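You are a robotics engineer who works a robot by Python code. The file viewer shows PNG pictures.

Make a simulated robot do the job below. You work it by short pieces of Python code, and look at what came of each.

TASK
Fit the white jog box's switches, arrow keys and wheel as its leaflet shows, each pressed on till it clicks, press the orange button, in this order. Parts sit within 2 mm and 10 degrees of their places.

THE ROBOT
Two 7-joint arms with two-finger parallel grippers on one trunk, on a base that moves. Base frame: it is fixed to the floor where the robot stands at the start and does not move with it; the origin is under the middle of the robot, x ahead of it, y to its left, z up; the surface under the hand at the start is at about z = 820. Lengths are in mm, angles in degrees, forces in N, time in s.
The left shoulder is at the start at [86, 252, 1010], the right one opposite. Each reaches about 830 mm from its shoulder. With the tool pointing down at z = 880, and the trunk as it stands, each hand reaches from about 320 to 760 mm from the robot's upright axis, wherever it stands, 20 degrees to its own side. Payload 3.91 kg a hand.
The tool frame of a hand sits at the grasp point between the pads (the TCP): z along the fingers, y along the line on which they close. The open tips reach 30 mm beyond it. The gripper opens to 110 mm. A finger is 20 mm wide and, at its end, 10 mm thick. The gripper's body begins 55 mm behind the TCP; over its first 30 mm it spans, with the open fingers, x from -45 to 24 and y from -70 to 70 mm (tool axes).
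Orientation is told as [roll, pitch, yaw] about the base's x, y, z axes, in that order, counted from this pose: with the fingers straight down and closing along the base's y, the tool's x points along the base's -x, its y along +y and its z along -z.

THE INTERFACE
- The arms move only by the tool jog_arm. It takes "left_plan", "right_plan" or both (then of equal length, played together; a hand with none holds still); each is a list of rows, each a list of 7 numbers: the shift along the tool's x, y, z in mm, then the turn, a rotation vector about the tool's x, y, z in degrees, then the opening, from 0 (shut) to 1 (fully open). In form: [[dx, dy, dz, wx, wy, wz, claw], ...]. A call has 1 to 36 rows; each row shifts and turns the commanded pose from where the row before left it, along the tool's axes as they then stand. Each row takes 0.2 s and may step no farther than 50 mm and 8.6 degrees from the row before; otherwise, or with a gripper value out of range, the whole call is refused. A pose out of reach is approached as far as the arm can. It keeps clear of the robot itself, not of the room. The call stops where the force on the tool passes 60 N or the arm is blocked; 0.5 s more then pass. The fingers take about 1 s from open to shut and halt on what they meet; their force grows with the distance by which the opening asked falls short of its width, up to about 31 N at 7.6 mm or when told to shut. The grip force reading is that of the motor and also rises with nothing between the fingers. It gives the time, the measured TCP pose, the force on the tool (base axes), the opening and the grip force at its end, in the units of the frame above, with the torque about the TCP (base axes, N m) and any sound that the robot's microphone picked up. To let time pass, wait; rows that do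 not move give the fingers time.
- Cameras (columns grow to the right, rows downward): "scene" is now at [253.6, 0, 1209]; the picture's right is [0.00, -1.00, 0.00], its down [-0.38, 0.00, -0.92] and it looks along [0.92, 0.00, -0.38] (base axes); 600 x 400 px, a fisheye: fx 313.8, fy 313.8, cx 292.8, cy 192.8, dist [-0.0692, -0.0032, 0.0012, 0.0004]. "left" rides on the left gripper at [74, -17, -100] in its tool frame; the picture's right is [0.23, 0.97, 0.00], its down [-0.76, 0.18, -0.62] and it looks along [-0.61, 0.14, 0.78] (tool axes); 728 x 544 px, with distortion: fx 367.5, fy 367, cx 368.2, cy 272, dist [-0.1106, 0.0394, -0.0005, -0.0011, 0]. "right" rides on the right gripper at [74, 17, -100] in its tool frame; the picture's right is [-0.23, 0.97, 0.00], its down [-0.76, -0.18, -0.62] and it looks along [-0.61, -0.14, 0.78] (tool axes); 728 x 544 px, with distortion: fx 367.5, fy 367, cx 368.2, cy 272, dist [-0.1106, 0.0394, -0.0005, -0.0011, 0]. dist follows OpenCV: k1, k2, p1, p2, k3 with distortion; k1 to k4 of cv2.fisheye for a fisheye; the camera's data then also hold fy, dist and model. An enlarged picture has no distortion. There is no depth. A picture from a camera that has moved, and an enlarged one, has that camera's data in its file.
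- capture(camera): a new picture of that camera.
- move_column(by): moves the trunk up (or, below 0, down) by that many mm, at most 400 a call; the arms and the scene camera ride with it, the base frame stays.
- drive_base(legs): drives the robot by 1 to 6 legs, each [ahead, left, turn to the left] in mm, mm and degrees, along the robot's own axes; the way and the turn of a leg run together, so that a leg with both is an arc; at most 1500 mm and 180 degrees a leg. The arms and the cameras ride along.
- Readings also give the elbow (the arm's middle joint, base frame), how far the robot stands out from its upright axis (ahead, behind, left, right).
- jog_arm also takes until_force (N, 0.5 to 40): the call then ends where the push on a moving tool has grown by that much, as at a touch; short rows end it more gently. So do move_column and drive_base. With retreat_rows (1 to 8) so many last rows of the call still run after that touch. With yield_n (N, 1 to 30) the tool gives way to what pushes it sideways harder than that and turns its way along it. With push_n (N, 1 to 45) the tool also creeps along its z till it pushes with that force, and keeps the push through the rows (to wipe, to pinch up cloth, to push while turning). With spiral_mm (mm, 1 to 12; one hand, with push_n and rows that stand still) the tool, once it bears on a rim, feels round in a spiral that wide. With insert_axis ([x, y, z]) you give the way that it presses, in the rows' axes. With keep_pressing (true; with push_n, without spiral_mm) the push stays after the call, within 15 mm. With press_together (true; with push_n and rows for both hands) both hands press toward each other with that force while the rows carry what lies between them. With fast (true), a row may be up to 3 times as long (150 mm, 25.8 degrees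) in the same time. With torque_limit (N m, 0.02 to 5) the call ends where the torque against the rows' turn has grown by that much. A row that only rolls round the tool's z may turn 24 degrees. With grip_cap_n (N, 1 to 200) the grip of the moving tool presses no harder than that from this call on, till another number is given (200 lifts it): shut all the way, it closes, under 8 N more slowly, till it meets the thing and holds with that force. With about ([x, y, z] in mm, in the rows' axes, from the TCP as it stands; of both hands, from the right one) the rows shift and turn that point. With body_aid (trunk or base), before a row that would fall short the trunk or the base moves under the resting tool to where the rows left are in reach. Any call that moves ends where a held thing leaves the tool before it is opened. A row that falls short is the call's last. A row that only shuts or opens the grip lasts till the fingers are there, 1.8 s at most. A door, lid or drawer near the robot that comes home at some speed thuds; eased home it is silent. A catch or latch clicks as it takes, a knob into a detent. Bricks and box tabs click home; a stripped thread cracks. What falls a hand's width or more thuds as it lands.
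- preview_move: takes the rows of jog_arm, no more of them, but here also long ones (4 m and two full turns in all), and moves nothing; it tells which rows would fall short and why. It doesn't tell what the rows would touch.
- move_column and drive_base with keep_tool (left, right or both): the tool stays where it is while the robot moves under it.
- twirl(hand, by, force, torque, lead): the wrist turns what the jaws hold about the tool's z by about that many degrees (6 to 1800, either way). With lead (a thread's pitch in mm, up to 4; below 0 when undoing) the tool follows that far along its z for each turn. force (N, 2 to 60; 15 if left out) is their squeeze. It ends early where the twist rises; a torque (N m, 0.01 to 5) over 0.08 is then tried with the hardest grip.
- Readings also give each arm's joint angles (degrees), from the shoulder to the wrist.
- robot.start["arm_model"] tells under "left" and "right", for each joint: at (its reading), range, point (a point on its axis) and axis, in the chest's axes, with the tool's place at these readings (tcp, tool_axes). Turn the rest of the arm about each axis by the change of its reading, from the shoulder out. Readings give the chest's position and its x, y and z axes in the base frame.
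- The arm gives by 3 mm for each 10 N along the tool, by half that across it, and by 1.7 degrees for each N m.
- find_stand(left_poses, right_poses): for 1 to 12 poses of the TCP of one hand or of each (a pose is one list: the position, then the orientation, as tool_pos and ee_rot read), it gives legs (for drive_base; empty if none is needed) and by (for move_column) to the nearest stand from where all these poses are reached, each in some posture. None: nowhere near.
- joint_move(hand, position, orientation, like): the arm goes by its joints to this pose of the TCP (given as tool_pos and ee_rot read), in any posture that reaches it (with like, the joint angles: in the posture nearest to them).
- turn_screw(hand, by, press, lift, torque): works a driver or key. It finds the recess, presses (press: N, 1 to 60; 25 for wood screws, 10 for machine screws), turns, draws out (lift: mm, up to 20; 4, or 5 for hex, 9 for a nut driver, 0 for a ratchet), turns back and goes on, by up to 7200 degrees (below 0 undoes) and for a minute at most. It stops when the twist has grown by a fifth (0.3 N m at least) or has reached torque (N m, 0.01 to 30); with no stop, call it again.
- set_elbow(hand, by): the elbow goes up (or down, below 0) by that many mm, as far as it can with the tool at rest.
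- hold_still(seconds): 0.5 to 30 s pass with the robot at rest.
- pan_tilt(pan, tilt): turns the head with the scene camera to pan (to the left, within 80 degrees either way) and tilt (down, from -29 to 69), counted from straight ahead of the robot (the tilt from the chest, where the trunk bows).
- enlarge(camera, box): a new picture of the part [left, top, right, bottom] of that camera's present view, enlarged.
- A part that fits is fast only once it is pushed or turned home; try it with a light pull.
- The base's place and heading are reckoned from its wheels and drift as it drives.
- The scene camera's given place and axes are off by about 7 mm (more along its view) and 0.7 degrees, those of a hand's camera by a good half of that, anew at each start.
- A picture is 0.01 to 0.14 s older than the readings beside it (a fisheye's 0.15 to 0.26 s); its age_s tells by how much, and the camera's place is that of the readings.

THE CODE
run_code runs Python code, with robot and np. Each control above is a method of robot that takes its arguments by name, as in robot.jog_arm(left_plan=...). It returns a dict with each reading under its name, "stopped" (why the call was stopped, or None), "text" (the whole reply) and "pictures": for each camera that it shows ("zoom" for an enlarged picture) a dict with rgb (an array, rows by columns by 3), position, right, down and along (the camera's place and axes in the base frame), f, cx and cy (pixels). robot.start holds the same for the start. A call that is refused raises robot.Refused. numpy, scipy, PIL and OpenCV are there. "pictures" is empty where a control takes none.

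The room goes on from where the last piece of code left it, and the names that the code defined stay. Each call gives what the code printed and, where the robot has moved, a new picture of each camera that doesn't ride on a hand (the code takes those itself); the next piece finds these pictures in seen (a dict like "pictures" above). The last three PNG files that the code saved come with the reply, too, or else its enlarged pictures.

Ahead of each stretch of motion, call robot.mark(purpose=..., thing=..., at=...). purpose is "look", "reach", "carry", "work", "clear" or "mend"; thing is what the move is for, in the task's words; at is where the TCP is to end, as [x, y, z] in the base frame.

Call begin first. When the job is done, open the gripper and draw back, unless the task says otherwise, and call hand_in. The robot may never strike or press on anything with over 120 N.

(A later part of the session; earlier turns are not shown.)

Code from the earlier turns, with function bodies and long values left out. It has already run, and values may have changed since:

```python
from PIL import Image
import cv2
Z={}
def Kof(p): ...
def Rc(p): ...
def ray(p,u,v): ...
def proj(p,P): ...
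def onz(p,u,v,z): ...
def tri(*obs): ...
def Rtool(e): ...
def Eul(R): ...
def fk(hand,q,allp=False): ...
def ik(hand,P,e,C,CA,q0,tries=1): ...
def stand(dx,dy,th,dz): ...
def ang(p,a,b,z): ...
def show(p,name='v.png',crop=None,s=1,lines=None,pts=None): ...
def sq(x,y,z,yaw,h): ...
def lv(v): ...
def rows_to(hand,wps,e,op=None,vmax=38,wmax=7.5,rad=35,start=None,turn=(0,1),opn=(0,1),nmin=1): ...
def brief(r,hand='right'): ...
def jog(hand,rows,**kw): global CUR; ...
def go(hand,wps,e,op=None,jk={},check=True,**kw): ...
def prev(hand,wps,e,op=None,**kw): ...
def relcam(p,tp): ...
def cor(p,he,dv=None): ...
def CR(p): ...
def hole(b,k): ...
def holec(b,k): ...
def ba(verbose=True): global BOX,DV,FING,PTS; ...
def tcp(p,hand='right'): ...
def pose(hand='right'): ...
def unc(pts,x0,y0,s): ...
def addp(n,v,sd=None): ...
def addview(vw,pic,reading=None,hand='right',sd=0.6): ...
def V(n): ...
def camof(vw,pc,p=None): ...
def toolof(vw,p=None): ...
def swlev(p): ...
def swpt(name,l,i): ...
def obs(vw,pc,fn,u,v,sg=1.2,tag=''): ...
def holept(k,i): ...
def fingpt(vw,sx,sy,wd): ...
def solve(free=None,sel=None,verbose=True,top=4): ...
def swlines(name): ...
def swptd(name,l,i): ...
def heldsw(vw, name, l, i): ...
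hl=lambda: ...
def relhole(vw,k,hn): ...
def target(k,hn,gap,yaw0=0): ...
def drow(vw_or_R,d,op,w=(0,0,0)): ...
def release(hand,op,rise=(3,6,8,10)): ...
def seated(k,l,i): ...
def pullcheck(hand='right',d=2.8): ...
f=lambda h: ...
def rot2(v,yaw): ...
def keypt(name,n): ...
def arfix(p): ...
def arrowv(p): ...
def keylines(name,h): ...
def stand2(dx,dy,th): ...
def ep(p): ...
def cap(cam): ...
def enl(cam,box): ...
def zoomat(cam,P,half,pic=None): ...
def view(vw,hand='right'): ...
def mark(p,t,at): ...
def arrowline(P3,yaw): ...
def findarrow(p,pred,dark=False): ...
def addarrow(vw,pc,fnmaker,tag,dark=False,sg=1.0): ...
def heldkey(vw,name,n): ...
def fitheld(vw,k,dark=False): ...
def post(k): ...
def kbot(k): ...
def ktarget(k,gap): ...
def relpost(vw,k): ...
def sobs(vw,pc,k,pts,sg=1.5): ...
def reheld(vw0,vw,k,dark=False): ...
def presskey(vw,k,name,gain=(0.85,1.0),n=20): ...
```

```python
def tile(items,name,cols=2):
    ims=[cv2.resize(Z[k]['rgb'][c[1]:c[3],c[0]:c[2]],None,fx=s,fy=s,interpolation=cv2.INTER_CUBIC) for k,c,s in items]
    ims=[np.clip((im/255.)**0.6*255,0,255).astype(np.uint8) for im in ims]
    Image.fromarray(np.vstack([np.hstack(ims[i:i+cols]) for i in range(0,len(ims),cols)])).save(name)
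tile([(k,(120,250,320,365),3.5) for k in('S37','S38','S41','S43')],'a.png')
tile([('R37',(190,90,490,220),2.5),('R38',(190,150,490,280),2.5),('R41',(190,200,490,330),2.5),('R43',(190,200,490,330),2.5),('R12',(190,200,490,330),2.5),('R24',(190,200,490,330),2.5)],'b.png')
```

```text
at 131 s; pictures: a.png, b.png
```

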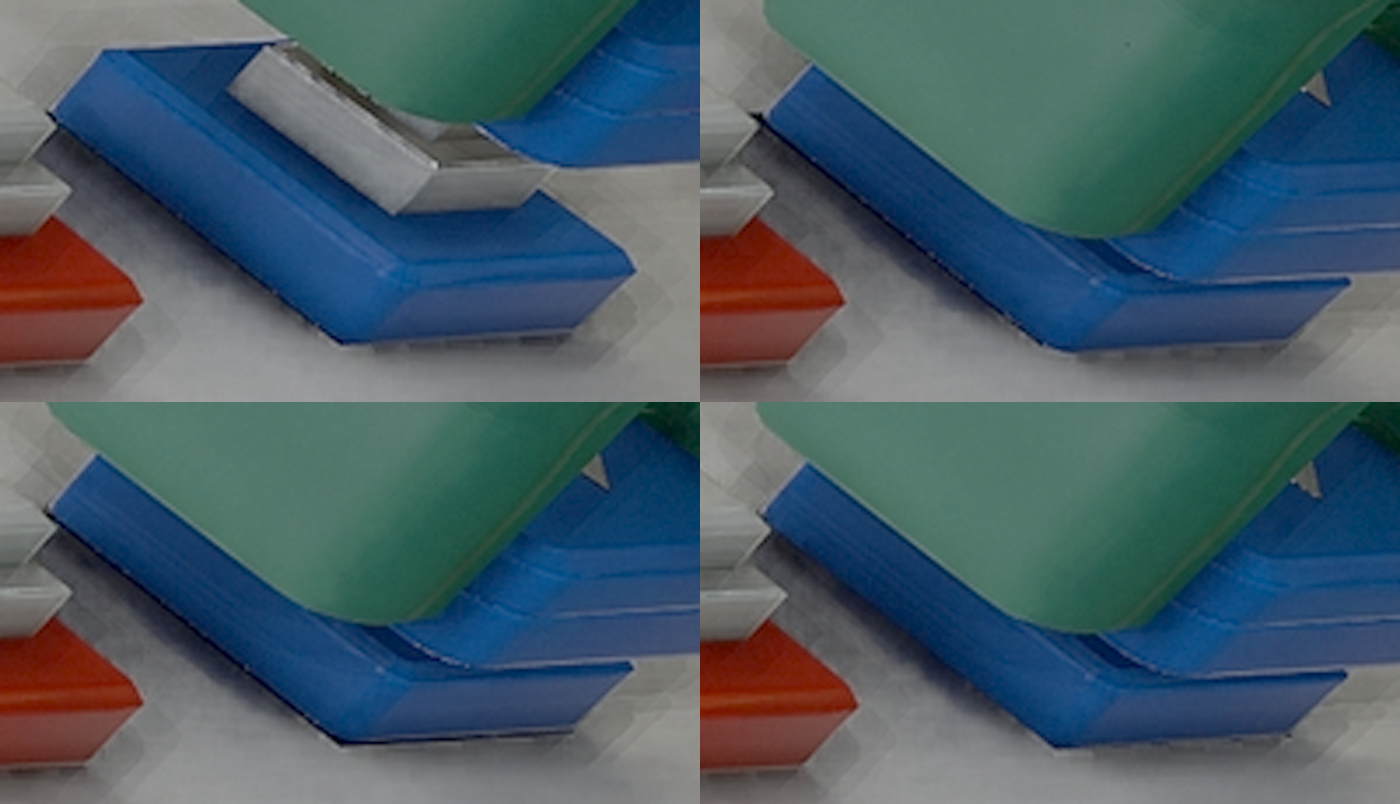

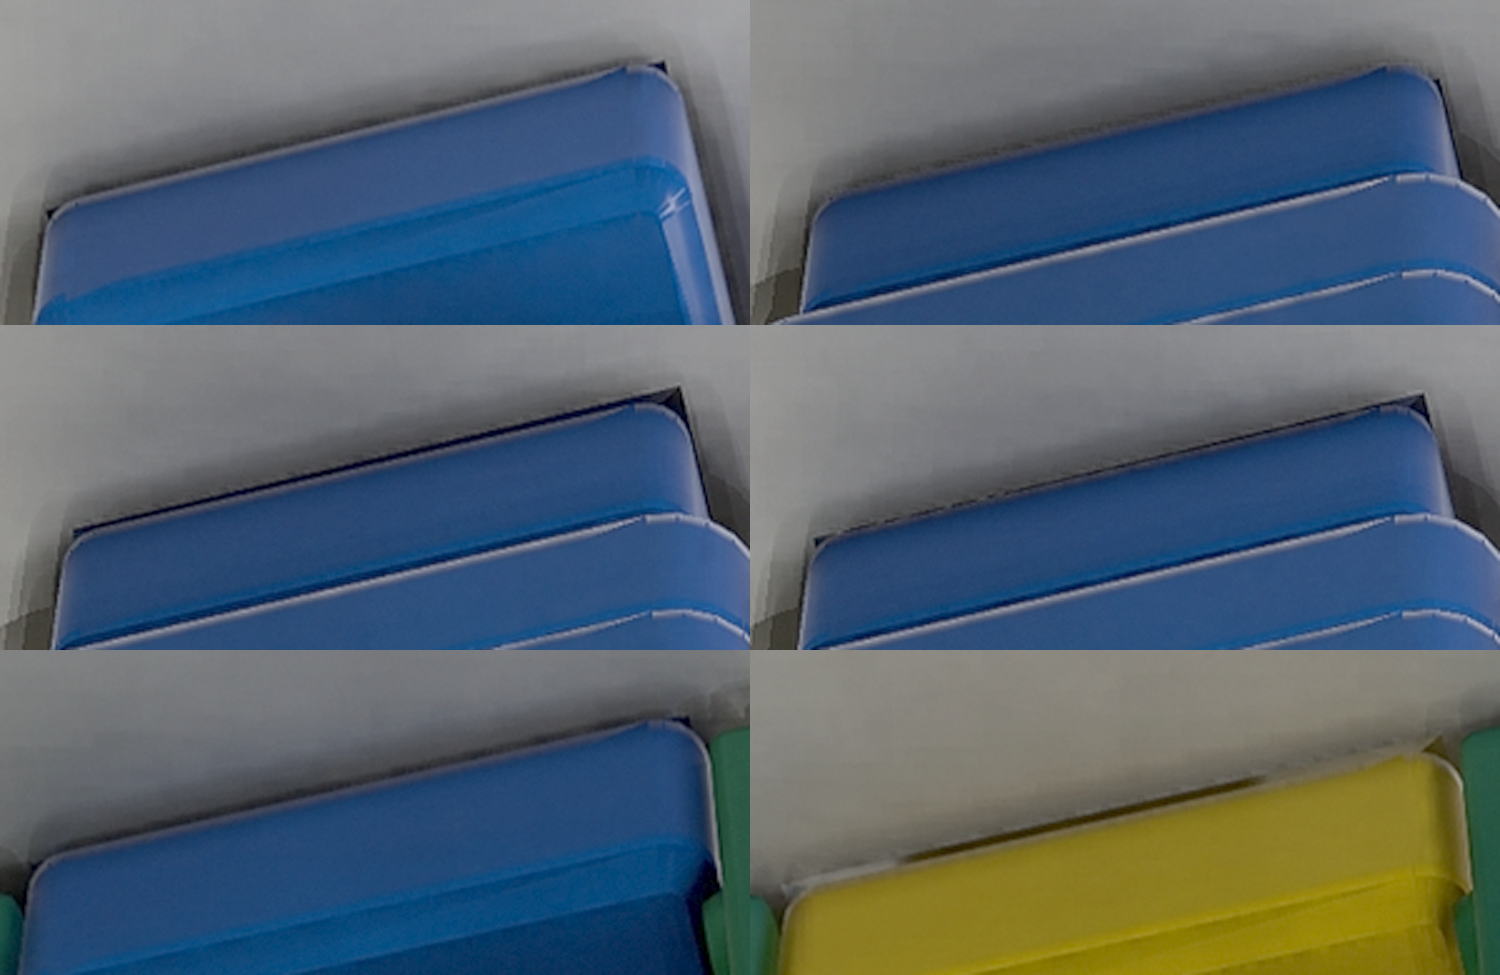

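```python
mark('work','blue arrow key',ktarget('B',-6)[0])
r=jog('right',[[0,0,-3,0,0,0,0],[0,0,-4,0,0,0,0],[0,0,-3,0,0,0,0],[0,0,0,0,0,0,0],[0,0,0,0,0,0,0]])
print(pose()[0])
r=jog('right',[[0,0,-0.6,0,0,0,0]]*13,until_force=3)
R44=view('R44');print(toolof('R44')[0]);Z['R44']=enl('right',[305,140,435,237]);Z['S44']=zoomat('scene',post('B'),25)
```

```text
t 132.5 pos [509.3, -230.9, 905.7] rot [-0.1, 0.1, -1.9] F [1.4, 0.0, 2.2] T [-0.01, -0.01, 0.01] w 24.2 gf 30.7 
  q [86.1, 130.1, -18.1, 138.5, 133.0, -90.1, 49.8] stopped: None
  >> left_mean force: [-0.13, -0.39, 0.34]
  >> right_mean force: [-0.03, -0.46, 2.46]
  >> right joints allow a turn about the tool's z of: [130.0, -240.0]
[ 507.9  -231.96  906.82]
t 135.6 pos [508.1, -232.2, 912.0] rot [0.0, 0.0, -2.0] F [0.2, 2.3, -0.6] T [0.12, -0.02, -0.02] w 24.2 gf 31.0 
  q [86.1, 130.4, -17.3, 137.6, 133.9, -90.9, 49.4] stopped: None
  >> right joints allow a turn about the tool's z of: [130.0, -240.0]
[ 506.67 -231.99  912.22]
at 136 s; pictures: scene, 346_zoom.png, 348_zoom.png
```

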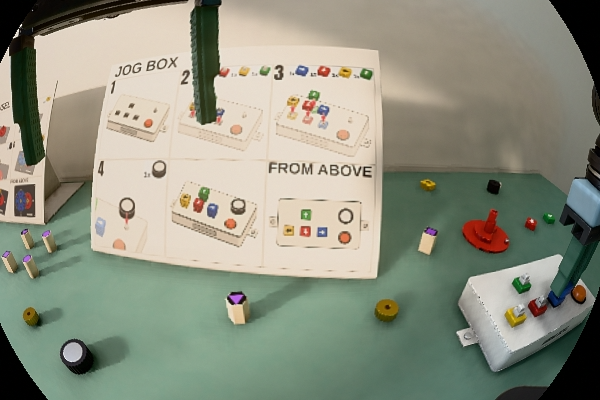

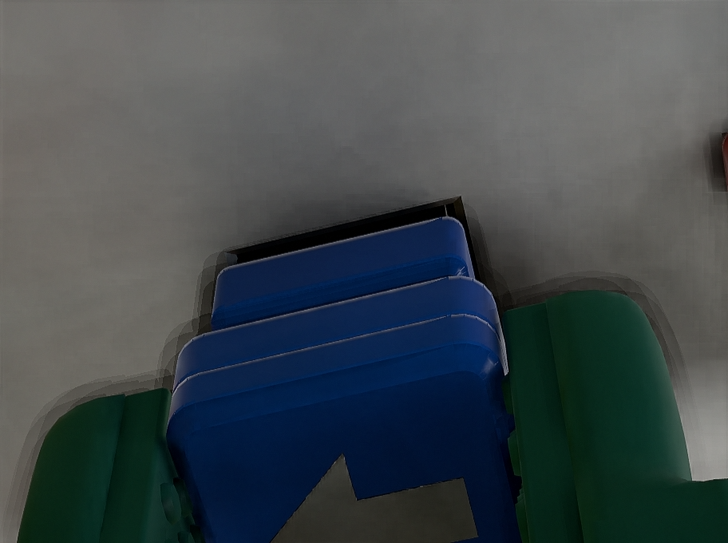

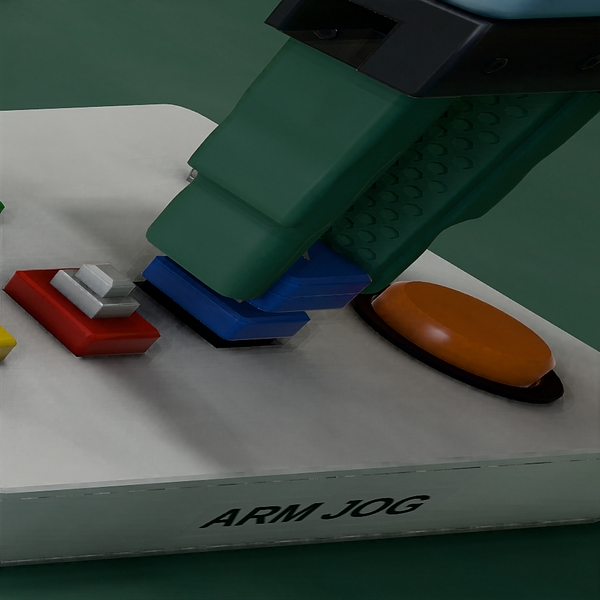

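```python
mark('mend','blue switch',toolof('R44')[0]+[0,0,20])
r=jog('right',[drow('R44',[0,0.4,1.5],0)]+[drow('R44',[0,0,z_],0) for z_ in(2,3,4.5,4.5,3,1.5)],until_force=6)
R45=view('R45');print(toolof('R45')[0]);Z['R45']=enl('right',[305,130,435,227]);Z['S45']=zoomat('scene',post('B'),25)
Z['R45r']=zoomat('right',post('R')-[0,0,8],61,R45)
```

```text
t 137.3 pos [509.1, -231.1, 931.3] rot [-0.1, 0.0, -2.1] F [0.8, 0.1, 0.1] T [-0.04, 0.0, 0.02] w 24.2 gf 31.2 
  q [84.7, 131.1, -13.4, 134.9, 136.4, -93.4, 48.8] stopped: None
  >> right joints allow a turn about the tool's z of: [130.0, -240.0]
[ 507.73 -230.94  931.43]
at 137 s; pictures: scene, 352_zoom.png, 354_zoom.png, 355_zoom.png
```

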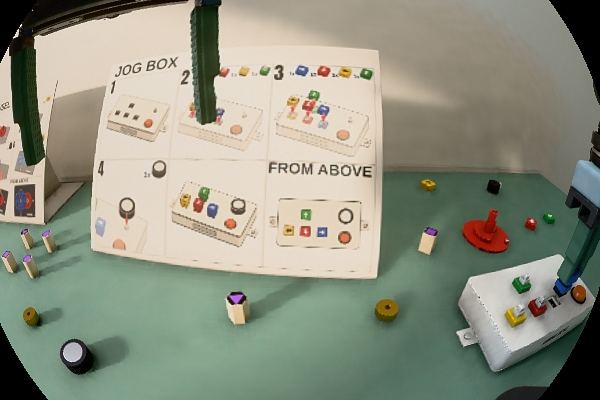

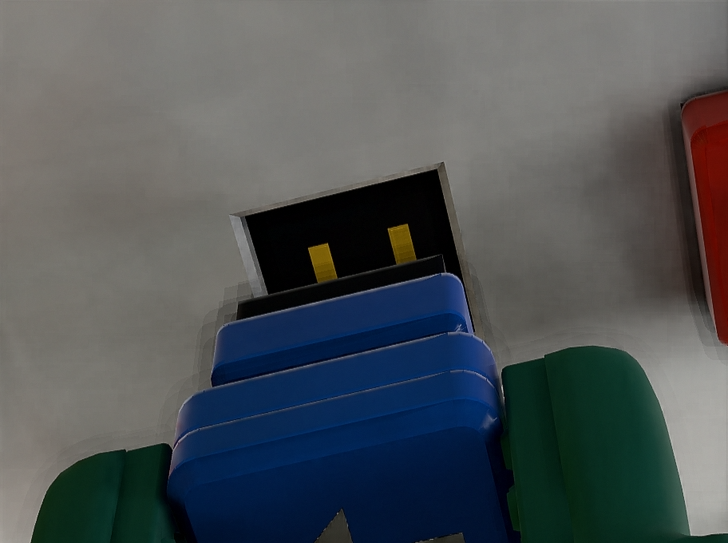

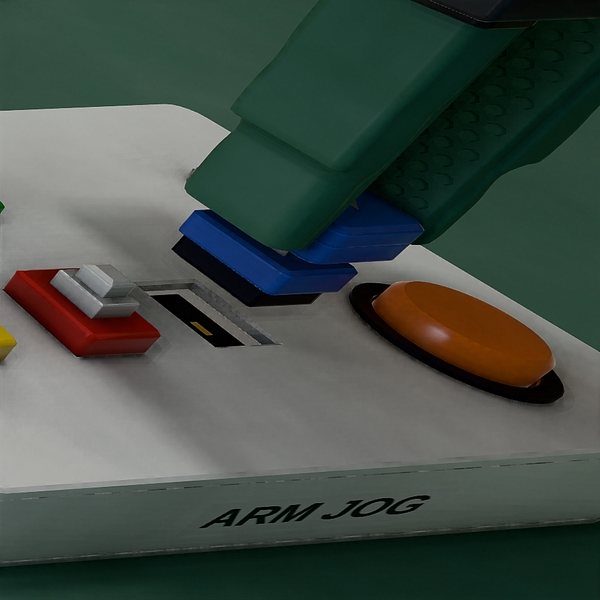

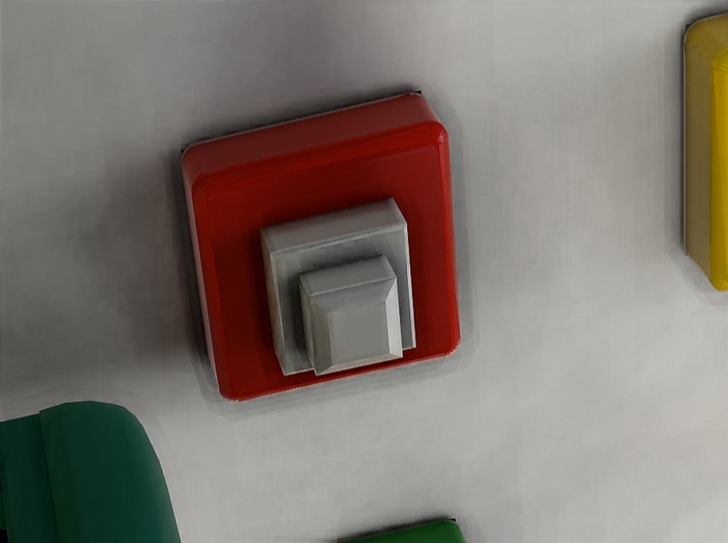

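```python
sobs('R45','R45r','R',[('h',2,180,150),('h',1,421,90),(3,2,260,229),(3,1,392,197),(4,2,269,254),(4,1,406,223),(4,0,415,347),(4,3,283,376),(6,2,307,297),(6,1,397,275),(6,0,402,356),(6,3,316,376),(7,2,327,312),(7,1,386,299)])
sobs('R45','R45r','G',[('h',1,455,518)]);sobs('R45','R45','B',[('h',2,229,215),('h',1,443,162)])
solve(['dvR45'],lambda o:o[0]=='R45')
addp('hB2',[0,0,55.9,0.5],[3,1,0.4,0.7])
for l,i,u,v in [(0,2,239,302),(0,1,443,255)]:obs('R45','R45',heldsw('R45','hB2',l,i),u,v,1.5,'hB2')
solve(['hB2'],lambda o:o[6]=='hB2')
print(relhole('R45','B','hB2'),kbot('B'))
T,e=target('B','hB2',2.5)
go('right',[T],e,0,start=toolof('R45'),vmax=4.5,jk=dict(until_force=3))
R46=view('R46');print(T,toolof('R46')[0]);Z['R46']=enl('right',[305,130,435,227])
Z['R46r']=zoomat('right',post('R')-[0,0,8],61,R46)
```

```text
dvR45 [ 0.04 -0.02 -0.06  0.84  0.29  0.21] sd [0.07 0.07 0.07 0.26 0.24 0.29]
rms 0.84 [('R45r', 'sR61', np.float64(1.7)), ('R45r', 'sR71', np.float64(1.2)), ('R45r', 'sR32', np.float64(1.2)), ('R45r', 'sR43', np.float64(1.0))]
hB2 [-0.7   0.02 55.92  0.09] sd [0.19 0.12 0.39 0.48]
rms 0.41 [('R45', 'hB2', np.float64(0.4)), ('R45', 'hB2', np.float64(0.4))]
(array([ -0.49,  -0.17, -16.28]), array([-0.07,  0.12, -1.91])) [-0.72 -0.16 33.81]
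t 138.8 pos [508.0, -231.8, 918.2] rot [-0.1, 0.0, -2.1] F [0.5, 0.5, -0.3] T [0.0, 0.01, 0.01] w 24.2 gf 31.3 
  q [85.6, 130.6, -15.9, 136.7, 134.8, -91.9, 49.2] stopped: None
  >> right joints allow a turn about the tool's z of: [130.0, -240.0]
[ 508.19 -230.79  918.  ] [ 507.07 -231.9   918.7 ]
at 139 s; pictures: scene, 359_zoom.png, 360_zoom.png
```

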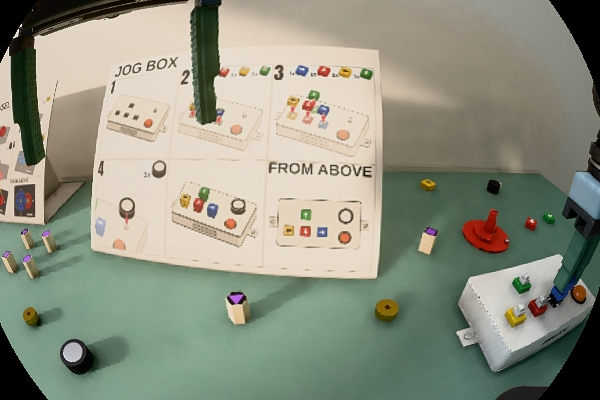

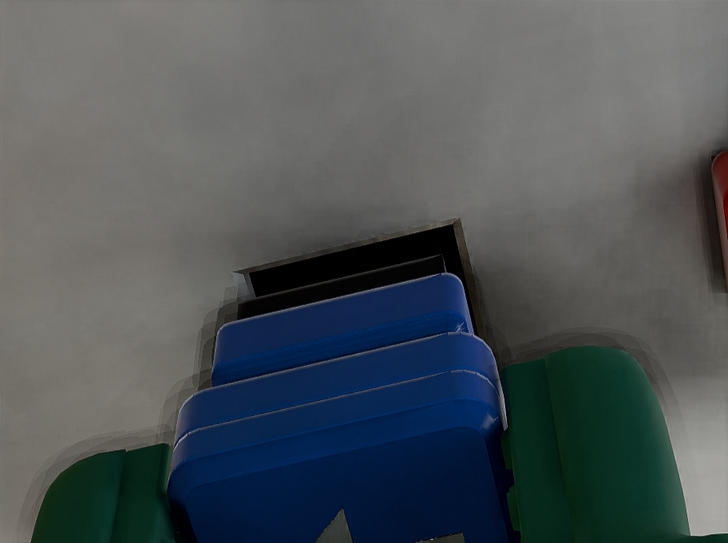

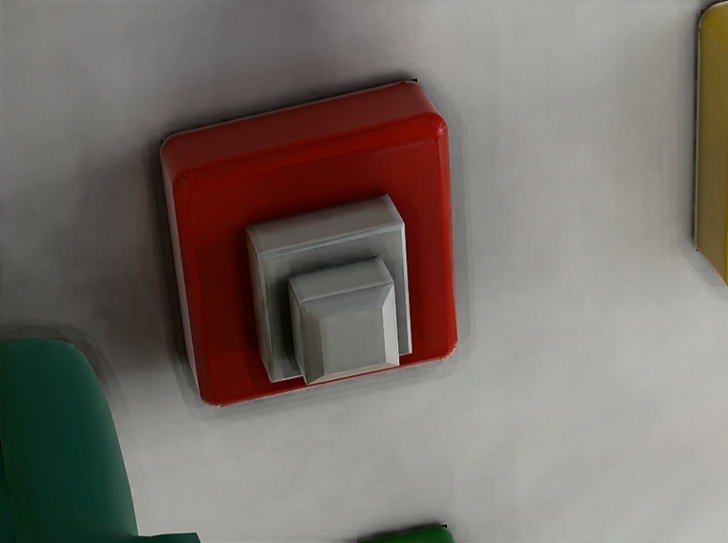

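```python
sobs('R46','R46r','R',[('h',2,161,139),('h',1,417,78),(3,2,246,227),(3,1,388,194),(4,2,257,256),(4,1,403,223),(4,0,412,352),(4,3,271,382),(6,2,298,302),(6,1,393,280),(6,0,399,364),(6,3,307,385),(7,2,319,319),(7,1,382,306)])
sobs('R46','R46r','G',[('h',1,447,524)]);sobs('R46','R46','B',[('h',2,231,272),('h',1,459,218)])
solve(['dvR46'],lambda o:o[0]=='R46')
d,e=relhole('R46','B','hB2');print(d,e)
c=np.array([d[0]*0.8,d[1],0]);assert np.linalg.norm(c)<1.8
mark('work','blue switch',ktarget('B',-9.7)[0])
r=jog('right',[drow('R46',d_,0) for d_ in(c*0.7+[0,0,-0.8],c*0.3+[0,0,-1.2],[0,0,-1.5],[0,0,-2],[0,0,-2],[0,0,-2],[0,0,-2],[0,0,-2],[0,0,-2])],until_force=5)
z=pose()[0][2];print(z)
if z<909:
    r=jog('right',[[0,0,0,0,0,0,0]]*5,push_n=25)
R47=view('R47');print(toolof('R47')[0]);Z['R47']=enl('right',[305,140,435,237]);Z['S47']=zoomat('scene',post('B'),25)
```

```text
dvR46 [ 0.04 -0.04 -0.05  0.92  0.6  -0.38] sd [0.07 0.07 0.07 0.25 0.22 0.26]
rms 0.73 [('R46r', 'sR32', np.float64(1.5)), ('R46r', 'sR61', np.float64(1.0)), ('R46', 'B1', np.float64(1.0)), ('R46r', 'sR31', np.float64(0.9))]
[-0.35  0.79 -3.35] [-0.11  0.16 -1.95]
t 141.3 pos [508.2, -230.9, 906.3] rot [-0.1, 0.0, -2.1] F [0.4, 0.8, 1.9] T [-0.02, -0.02, 0.01] w 24.2 gf 31.0 
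  q [86.1, 130.2, -18.0, 138.6, 133.1, -90.1, 49.9] stopped: stopped in row 9 (right hand): the force on the tool changed by as much as was asked; the commanded pose now lies on the row's line, as far along as the tool got
  >> right joints allow a turn about the tool's z of: [130.0, -240.0]
  >> stopped in row 9 (right hand): the force on the tool changed by as much as was asked; the commanded pose now lies on the row's line, as far along as the tool got
905.9552370039204
t 142.6 pos [508.0, -230.8, 905.8] rot [-0.1, -0.2, -2.1] F [-0.3, -1.7, 26.1] T [-0.01, 0.08, 0.02] w 24.2 gf 30.7 
  q [86.3, 130.2, -18.3, 138.7, 132.7, -89.7, 50.0] stopped: None
  >> left_mean force: [0.25, -0.26, 0.01]
  >> right_mean force: [-0.38, -1.15, 19.85]
  >> right joints allow a turn about the tool's z of: [130.0, -240.0]
[ 506.68 -230.46  905.29]
at 143 s; pictures: scene, 366_zoom.png, 368_zoom.png
```

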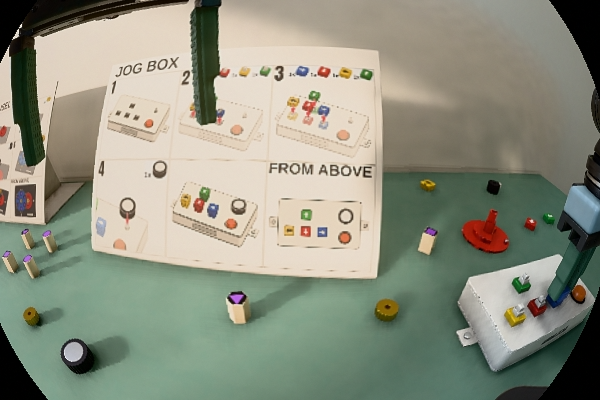

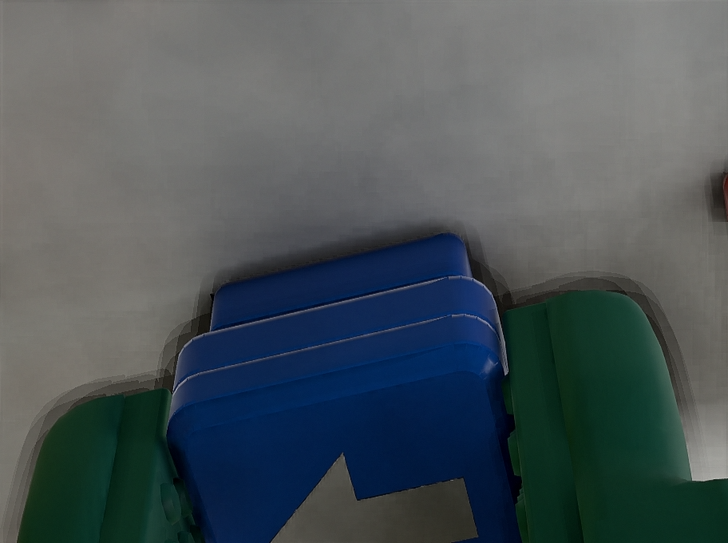

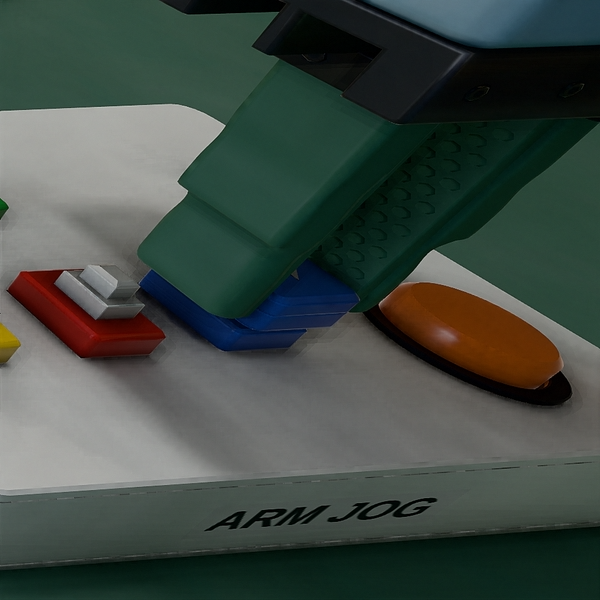

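```python
r=jog('right',[[0,0,0,0,0,0,0]]*6,push_n=40)
R48=view('R48');print(toolof('R48')[0]);Z['R48']=enl('right',[305,140,435,237]);Z['S48']=zoomat('scene',post('B'),25)
```

```text
t 144.2 pos [508.2, -232.0, 893.1] rot [-0.1, -0.4, -1.8] F [-0.1, -0.2, 31.1] T [-0.01, 0.01, 0.03] w 24.4 gf 31.4 
  q [86.9, 129.8, -20.4, 140.1, 131.1, -88.4, 50.0] stopped: None
  >> left_mean force: [0.07, 0.13, 0.13]
  >> right_mean force: [-0.51, -1.44, 29.24]
  >> right joints allow a turn about the tool's z of: [130.0, -240.0]
[ 507.09 -231.13  893.59]
at 144 s; pictures: scene, 372_zoom.png, 374_zoom.png
```

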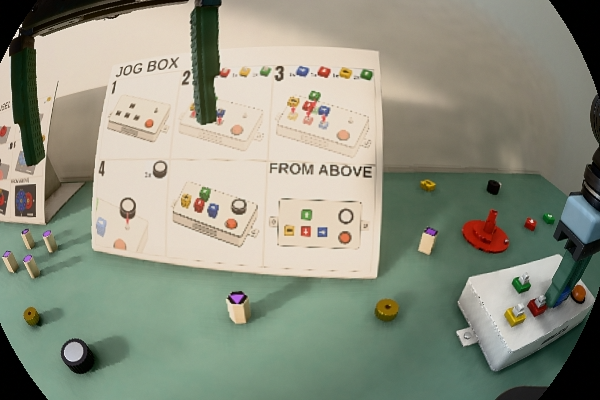

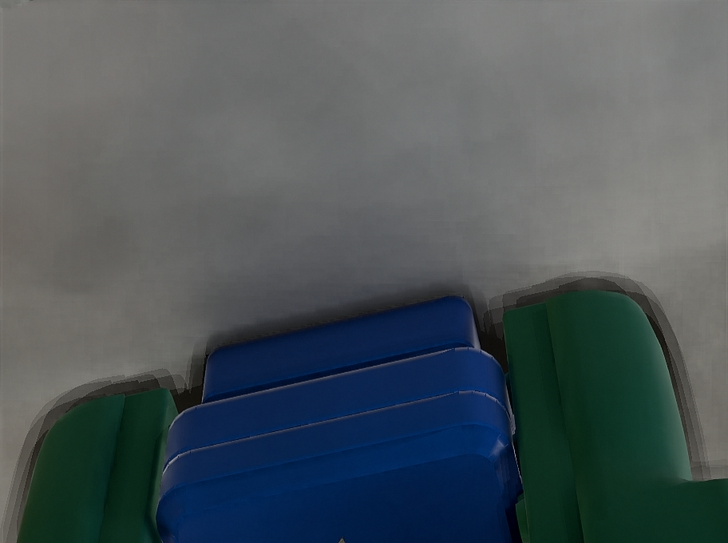

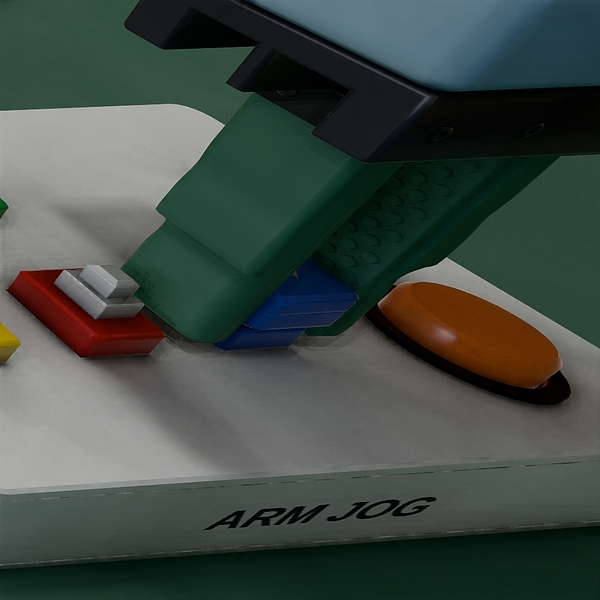

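```python
mark('mend','blue arrow key',toolof('R48')[0])
r=jog('right',[[0,0,-3,0,0,0,0],[0,0,-3.5,0,0,0,0],[0,0,0,0,0,0,0],[0,0,0,0,0,0,0]])
r=jog('right',[[0,0,0,0.5,0,0,0]]*9,about=[0,0,22],torque_limit=0.25)
R49=view('R49');print(toolof('R49')[0]);Z['R49']=enl('right',[305,170,435,267]);Z['S49']=zoomat('scene',post('B'),25)
```

```text
t 145.0 pos [508.4, -232.0, 893.3] rot [-0.1, -0.1, -1.7] F [-0.8, -0.4, 14.8] T [-0.02, 0.0, 0.0] w 24.4 gf 31.1 
  q [86.7, 129.8, -20.2, 140.0, 131.4, -88.5, 50.0] stopped: None
  >> left_mean force: [0.04, 0.53, -0.42]
  >> right_mean force: [-0.56, -0.39, 15.73]
  >> right joints allow a turn about the tool's z of: [130.0, -240.0]
  >> heard: snap
t 146.9 pos [508.4, -228.1, 895.6] rot [-3.9, -0.2, -1.9] F [0.6, 0.0, 15.6] T [0.13, -0.02, 0.0] w 24.4 gf 31.4 
  q [82.5, 130.4, -16.1, 140.8, 130.4, -89.0, 52.3] stopped: None
  >> right joints allow a turn about the tool's z of: [130.0, -240.0]
  >> heard: pop
[ 507.76 -227.8   895.39]
at 147 s; pictures: scene, 379_zoom.png, 381_zoom.png
```

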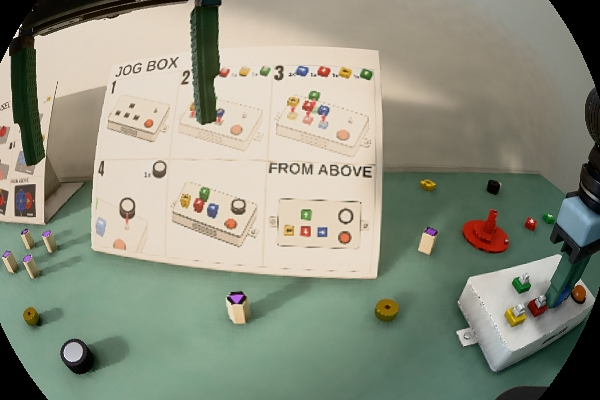

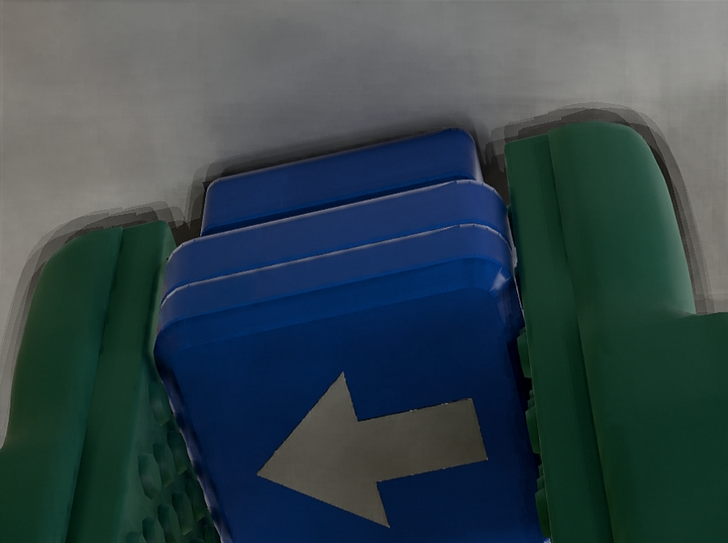

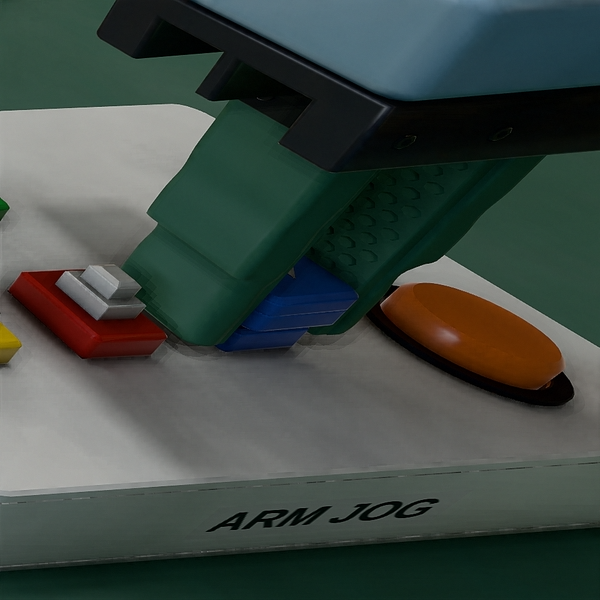

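```python
mark('mend','blue switch',[508.2,-231,908])
r=jog('right',[[0,0,0,-1.1,0,0,0]]*4,about=[0,0,22])
if 'snap' not in r['text']:
    r=jog('right',[[0,0,-z_,0,0,0,0] for z_ in(2.5,3.5,3.5,3.5,3.5,3,2)])
R50=view('R50');print(toolof('R50')[0]);Z['R50']=enl('right',[305,150,435,247]);Z['S50']=zoomat('scene',post('B'),25)
Z['R50r']=zoomat('right',post('R')-[0,0,8],61,R50)
```

```text
t 148.0 pos [506.2, -231.8, 895.0] rot [-0.1, -0.3, -1.9] F [1.9, -1.1, 12.9] T [0.01, -0.07, 0.01] w 24.4 gf 31.0 
  q [87.0, 130.0, -20.2, 140.3, 131.4, -88.3, 50.2] stopped: None
  >> right joints allow a turn about the tool's z of: [130.0, -240.0]
t 149.6 pos [508.3, -229.7, 911.0] rot [-0.2, 0.1, -1.7] F [1.0, 1.0, 0.3] T [0.01, 0.03, -0.04] w 24.4 gf 31.1 
  q [85.9, 130.4, -17.0, 138.1, 133.8, -90.6, 49.6] stopped: None
  >> right joints allow a turn about the tool's z of: [130.0, -240.0]
[ 506.64 -230.1   910.49]
at 150 s; pictures: scene, 386_zoom.png, 388_zoom.png, 389_zoom.png
```

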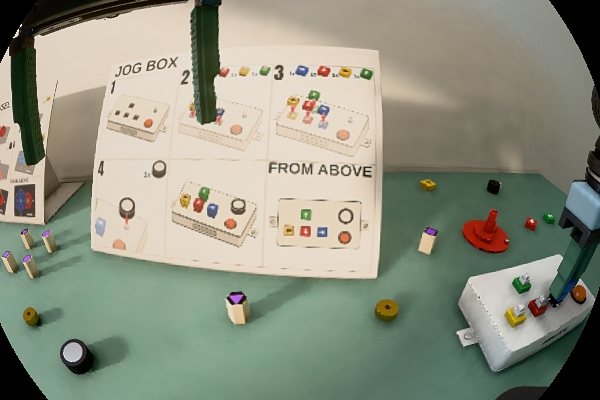

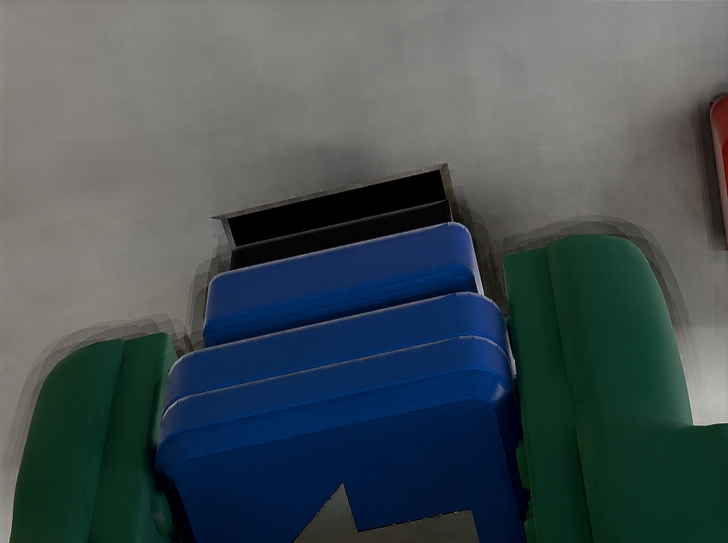

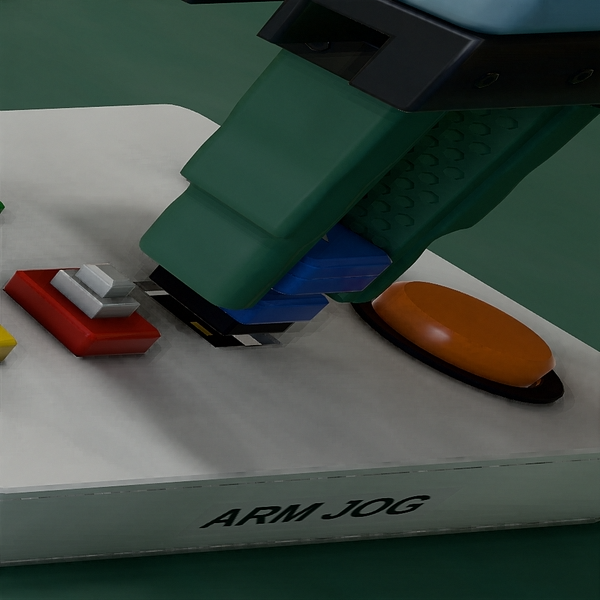

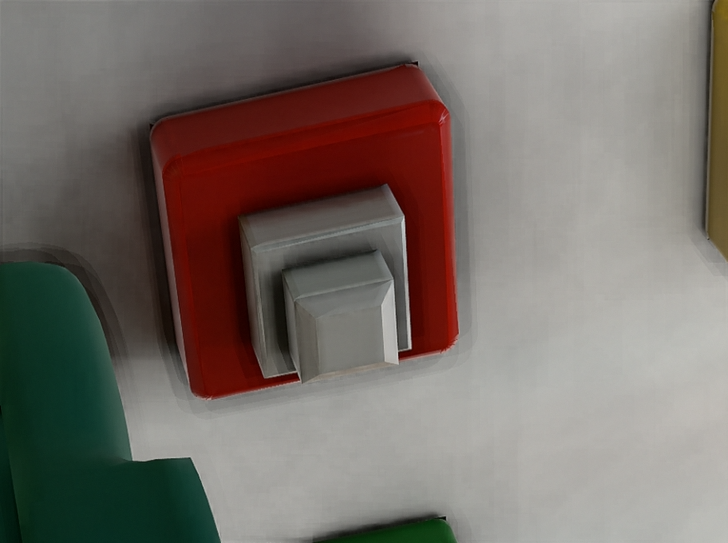

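```python
sobs('R50','R50r','R',[('h',2,149,124),('h',1,418,61),(3,2,238,216),(3,1,387,183),(4,2,249,247),(4,1,404,214),(4,0,411,347),(4,3,264,378),(6,2,294,299),(6,1,393,278),(6,0,398,362),(6,3,302,383),(7,2,315,317),(7,1,380,304)])
sobs('R50','R50r','G',[('h',1,446,516)]);sobs('R50','R50','B',[('h',2,211,218),('h',1,446,162)])
solve(['dvR50'],lambda o:o[0]=='R50')
addp('hB3',[0,0,44.6,0.3],[3,1,0.5,0.7])
for l,i,u,v in [(0,2,233,250),(0,1,448,199)]:obs('R50','R50',heldsw('R50','hB3',l,i),u,v,1.5,'hB3')
solve(['hB3'],lambda o:o[6]=='hB3')
d,e=relhole('R50','B','hB3');print(d,e)
c=np.array([d[0],d[1],0]);assert np.linalg.norm(c)<2
mark('work','blue switch',[508.2,-231,894])
r=jog('right',[drow('R50',d_,0) for d_ in [c*0.7+[0,0,-1],c*0.3+[0,0,-2]]+[[0,0,-2]]*9],until_force=5)
R51=view('R51');z=toolof('R51')[0][2];print(toolof('R51')[0]);Z['R51']=enl('right',[305,150,435,247])
if z<897:
    r=jog('right',[[0,0,0,0,0,0,0]]*8,push_n=25)
R52=view('R52');print(toolof('R52')[0]);Z['R52']=enl('right',[305,150,435,247]);Z['S52']=zoomat('scene',post('B'),25)
```

```text
dvR50 [ 0.02 -0.   -0.06  1.03  0.88  0.44] sd [0.07 0.07 0.07 0.23 0.21 0.25]
rms 0.85 [('R50r', 'sR42', np.float64(1.7)), ('R50r', 'sR41', np.float64(1.4)), ('R50r', 'R2', np.float64(1.0)), ('R50', 'B2', np.float64(1.0))]
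hB3 [-0.65  0.09 44.74  0.39] sd [0.24 0.13 0.48 0.45]
rms 0.62 [('R50', 'hB3', np.float64(0.6)), ('R50', 'hB3', np.float64(0.6))]
[ 0.67 -1.06 -6.1 ] [-0.09  0.04 -1.68]
t 152.3 pos [509.2, -231.2, 894.5] rot [-0.2, 0.1, -1.7] F [0.2, 0.4, 1.0] T [-0.02, 0.04, 0.01] w 24.4 gf 30.8 
  q [86.6, 129.9, -20.0, 140.0, 131.5, -88.6, 50.0] stopped: stopped in row 11 (right hand): the force on the tool changed by as much as was asked; the commanded pose now lies on the row's line, as far along as the tool got
  >> right joints allow a turn about the tool's z of: [130.0, -240.0]
  >> stopped in row 11 (right hand): the force on the tool changed by as much as was asked; the commanded pose now lies on the row's line, as far along as the tool got
[ 507.88 -230.83  895.12]
t 154.1 pos [509.1, -231.1, 894.0] rot [-0.3, -0.4, -1.8] F [-1.2, -2.1, 25.6] T [-0.07, 0.01, 0.05] w 24.4 gf 31.1 
  q [86.8, 129.9, -20.4, 140.1, 131.0, -88.3, 50.0] stopped: None
  >> left_mean force: [0.1, -0.15, -0.01]
  >> right_mean force: [-0.53, -1.13, 21.51]
  >> right joints allow a turn about the tool's z of: [130.0, -240.0]
[ 507.45 -231.03  894.76]
at 154 s; pictures: scene, 393_zoom.png, 396_zoom.png, 398_zoom.png
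```

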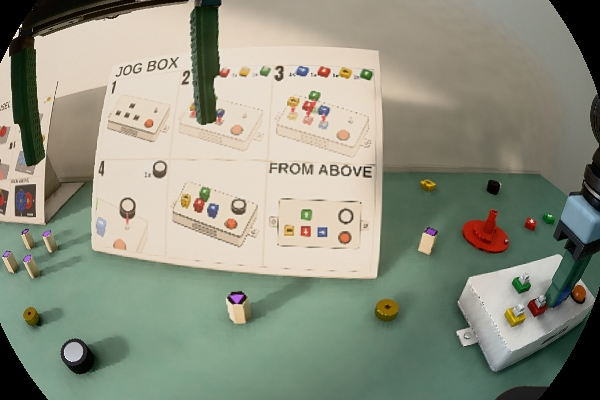

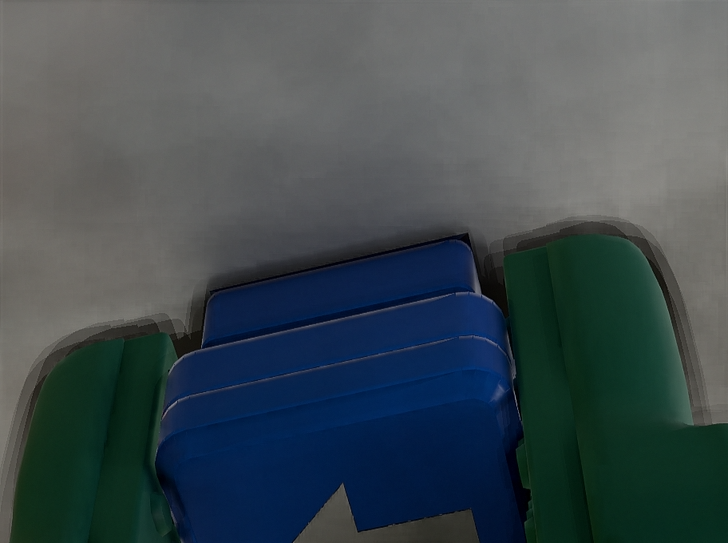

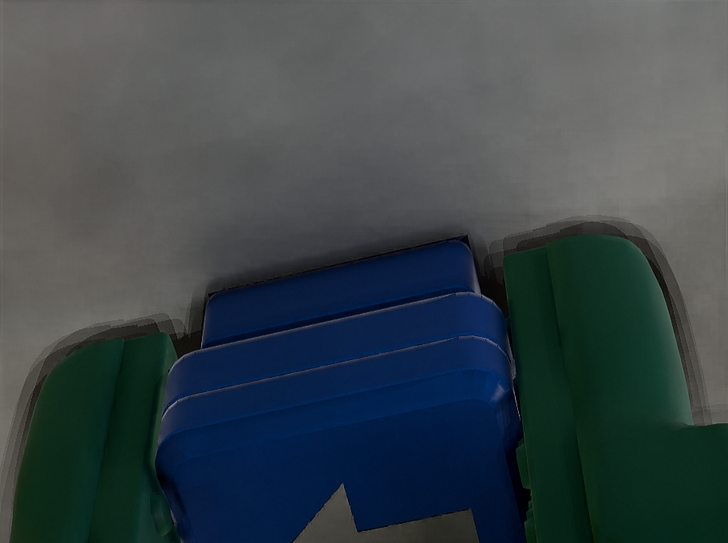

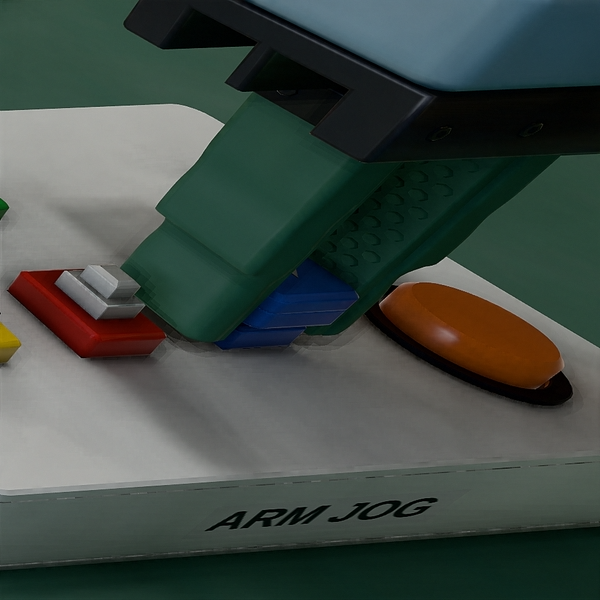

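```python
r=jog('right',[[0.3,0,0,0,0,0,0],[0.3,0,0,0,0,0,0],[0,0,0,0,0,0,0],[0,0,0,0,0,0,0],[0,0,0,0,0,0,0]],push_n=16)
Z['R53']=enl('right',[305,150,435,247])
tile([('R52',(190,210,490,330),2.5),('R53',(190,210,490,330),2.5),('R48',(190,266,490,386),2.5),('R49',(190,98,490,218),2.5)],'b.png')
```

```text
t 155.3 pos [509.1, -231.1, 894.1] rot [-0.2, -0.3, -1.7] F [-0.5, -1.1, 15.1] T [-0.01, 0.0, 0.0] w 24.4 gf 30.7 
  q [86.7, 129.9, -20.3, 140.1, 131.2, -88.4, 50.0] stopped: None
  >> left_mean force: [0.2, -0.09, -0.01]
  >> right_mean force: [-0.52, -0.5, 15.4]
  >> right joints allow a turn about the tool's z of: [130.0, -240.0]
at 155 s; pictures: scene, b.png
```

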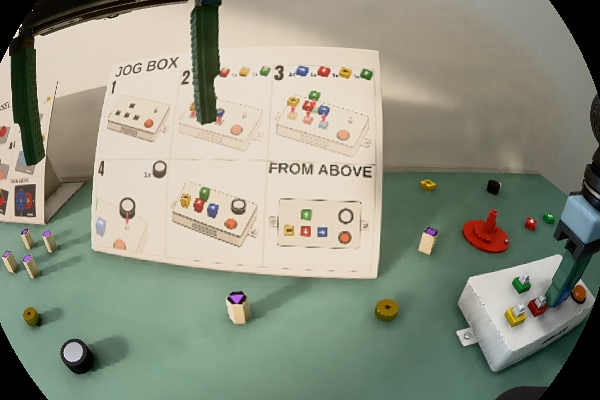

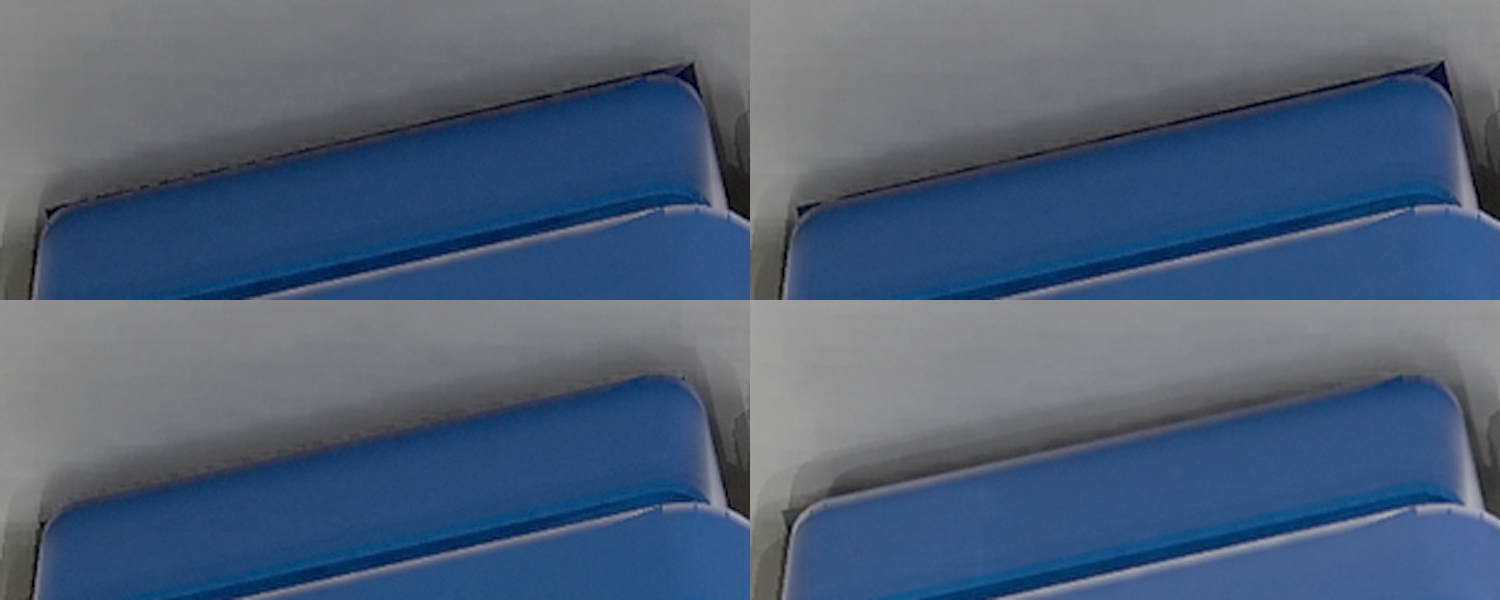

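```python
r=jog('right',[[0.35,0,0,0,0,0,0]]*3+[[0,0,0,0,0,0,0]]*3,push_n=22)
Z['R54']=enl('right',[305,150,435,247])
tile([('R53',(190,210,490,330),2.5),('R54',(190,210,490,330),2.5)],'b.png')
```

```text
t 156.7 pos [508.9, -231.1, 894.1] rot [-0.2, -0.5, -1.9] F [2.0, -1.9, 20.9] T [-0.07, -0.03, 0.05] w 24.4 gf 31.3 
  q [86.9, 130.0, -20.4, 140.2, 131.1, -88.3, 50.0] stopped: None
  >> left_mean force: [0.03, 0.13, 0.23]
  >> right_mean force: [1.94, -1.54, 22.36]
  >> right joints allow a turn about the tool's z of: [130.0, -240.0]
at 157 s; pictures: scene, b.png
```

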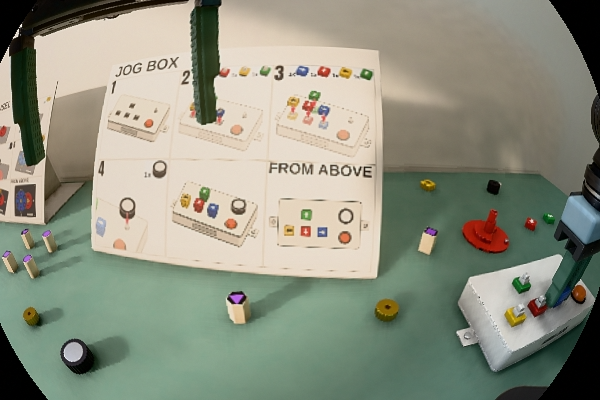

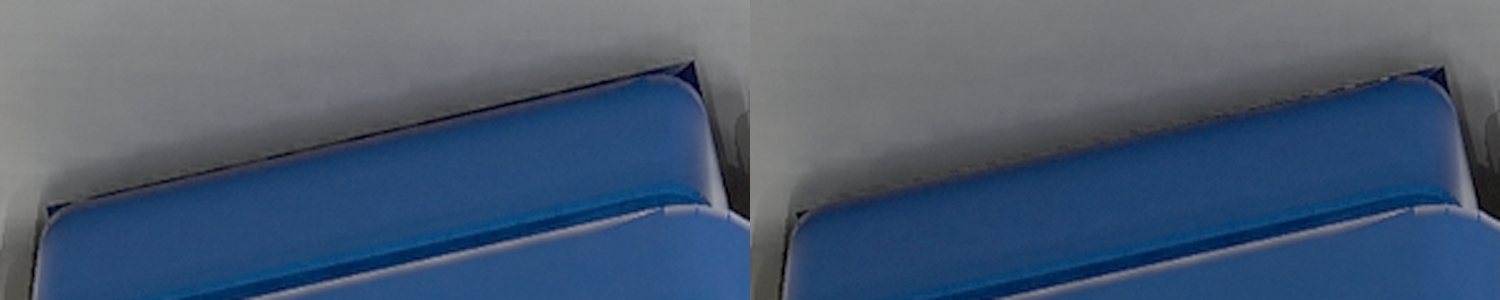

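```python
mark('mend','blue arrow key',[508.6,-231,922])
r=jog('right',[[-0.3,0,-3.5,0,0,0,0],[-0.4,0,-4,0,0,0,0],[0,0,0,0,0,0,0.28]]+[[0,0,-z_,0,0,0,0.28] for z_ in(3,6,8,7,4)])
R55=view('R55');print(toolof('R55')[0]);Z['R55']=enl('right',[305,150,435,247]);Z['S55']=zoomat('scene',post('B'),25)
```

```text
t 158.9 pos [507.9, -231.5, 921.2] rot [-0.1, 0.3, -1.9] F [0.3, -0.1, -0.1] T [-0.02, 0.0, -0.02] w 31.2 gf 0.1 
  q [85.6, 130.9, -15.5, 136.3, 135.3, -92.2, 48.7] stopped: None
  >> right joints allow a turn about the tool's z of: [130.0, -240.0]
[ 507.1  -231.88  921.55]
at 159 s; pictures: scene, 408_zoom.png, 410_zoom.png
```

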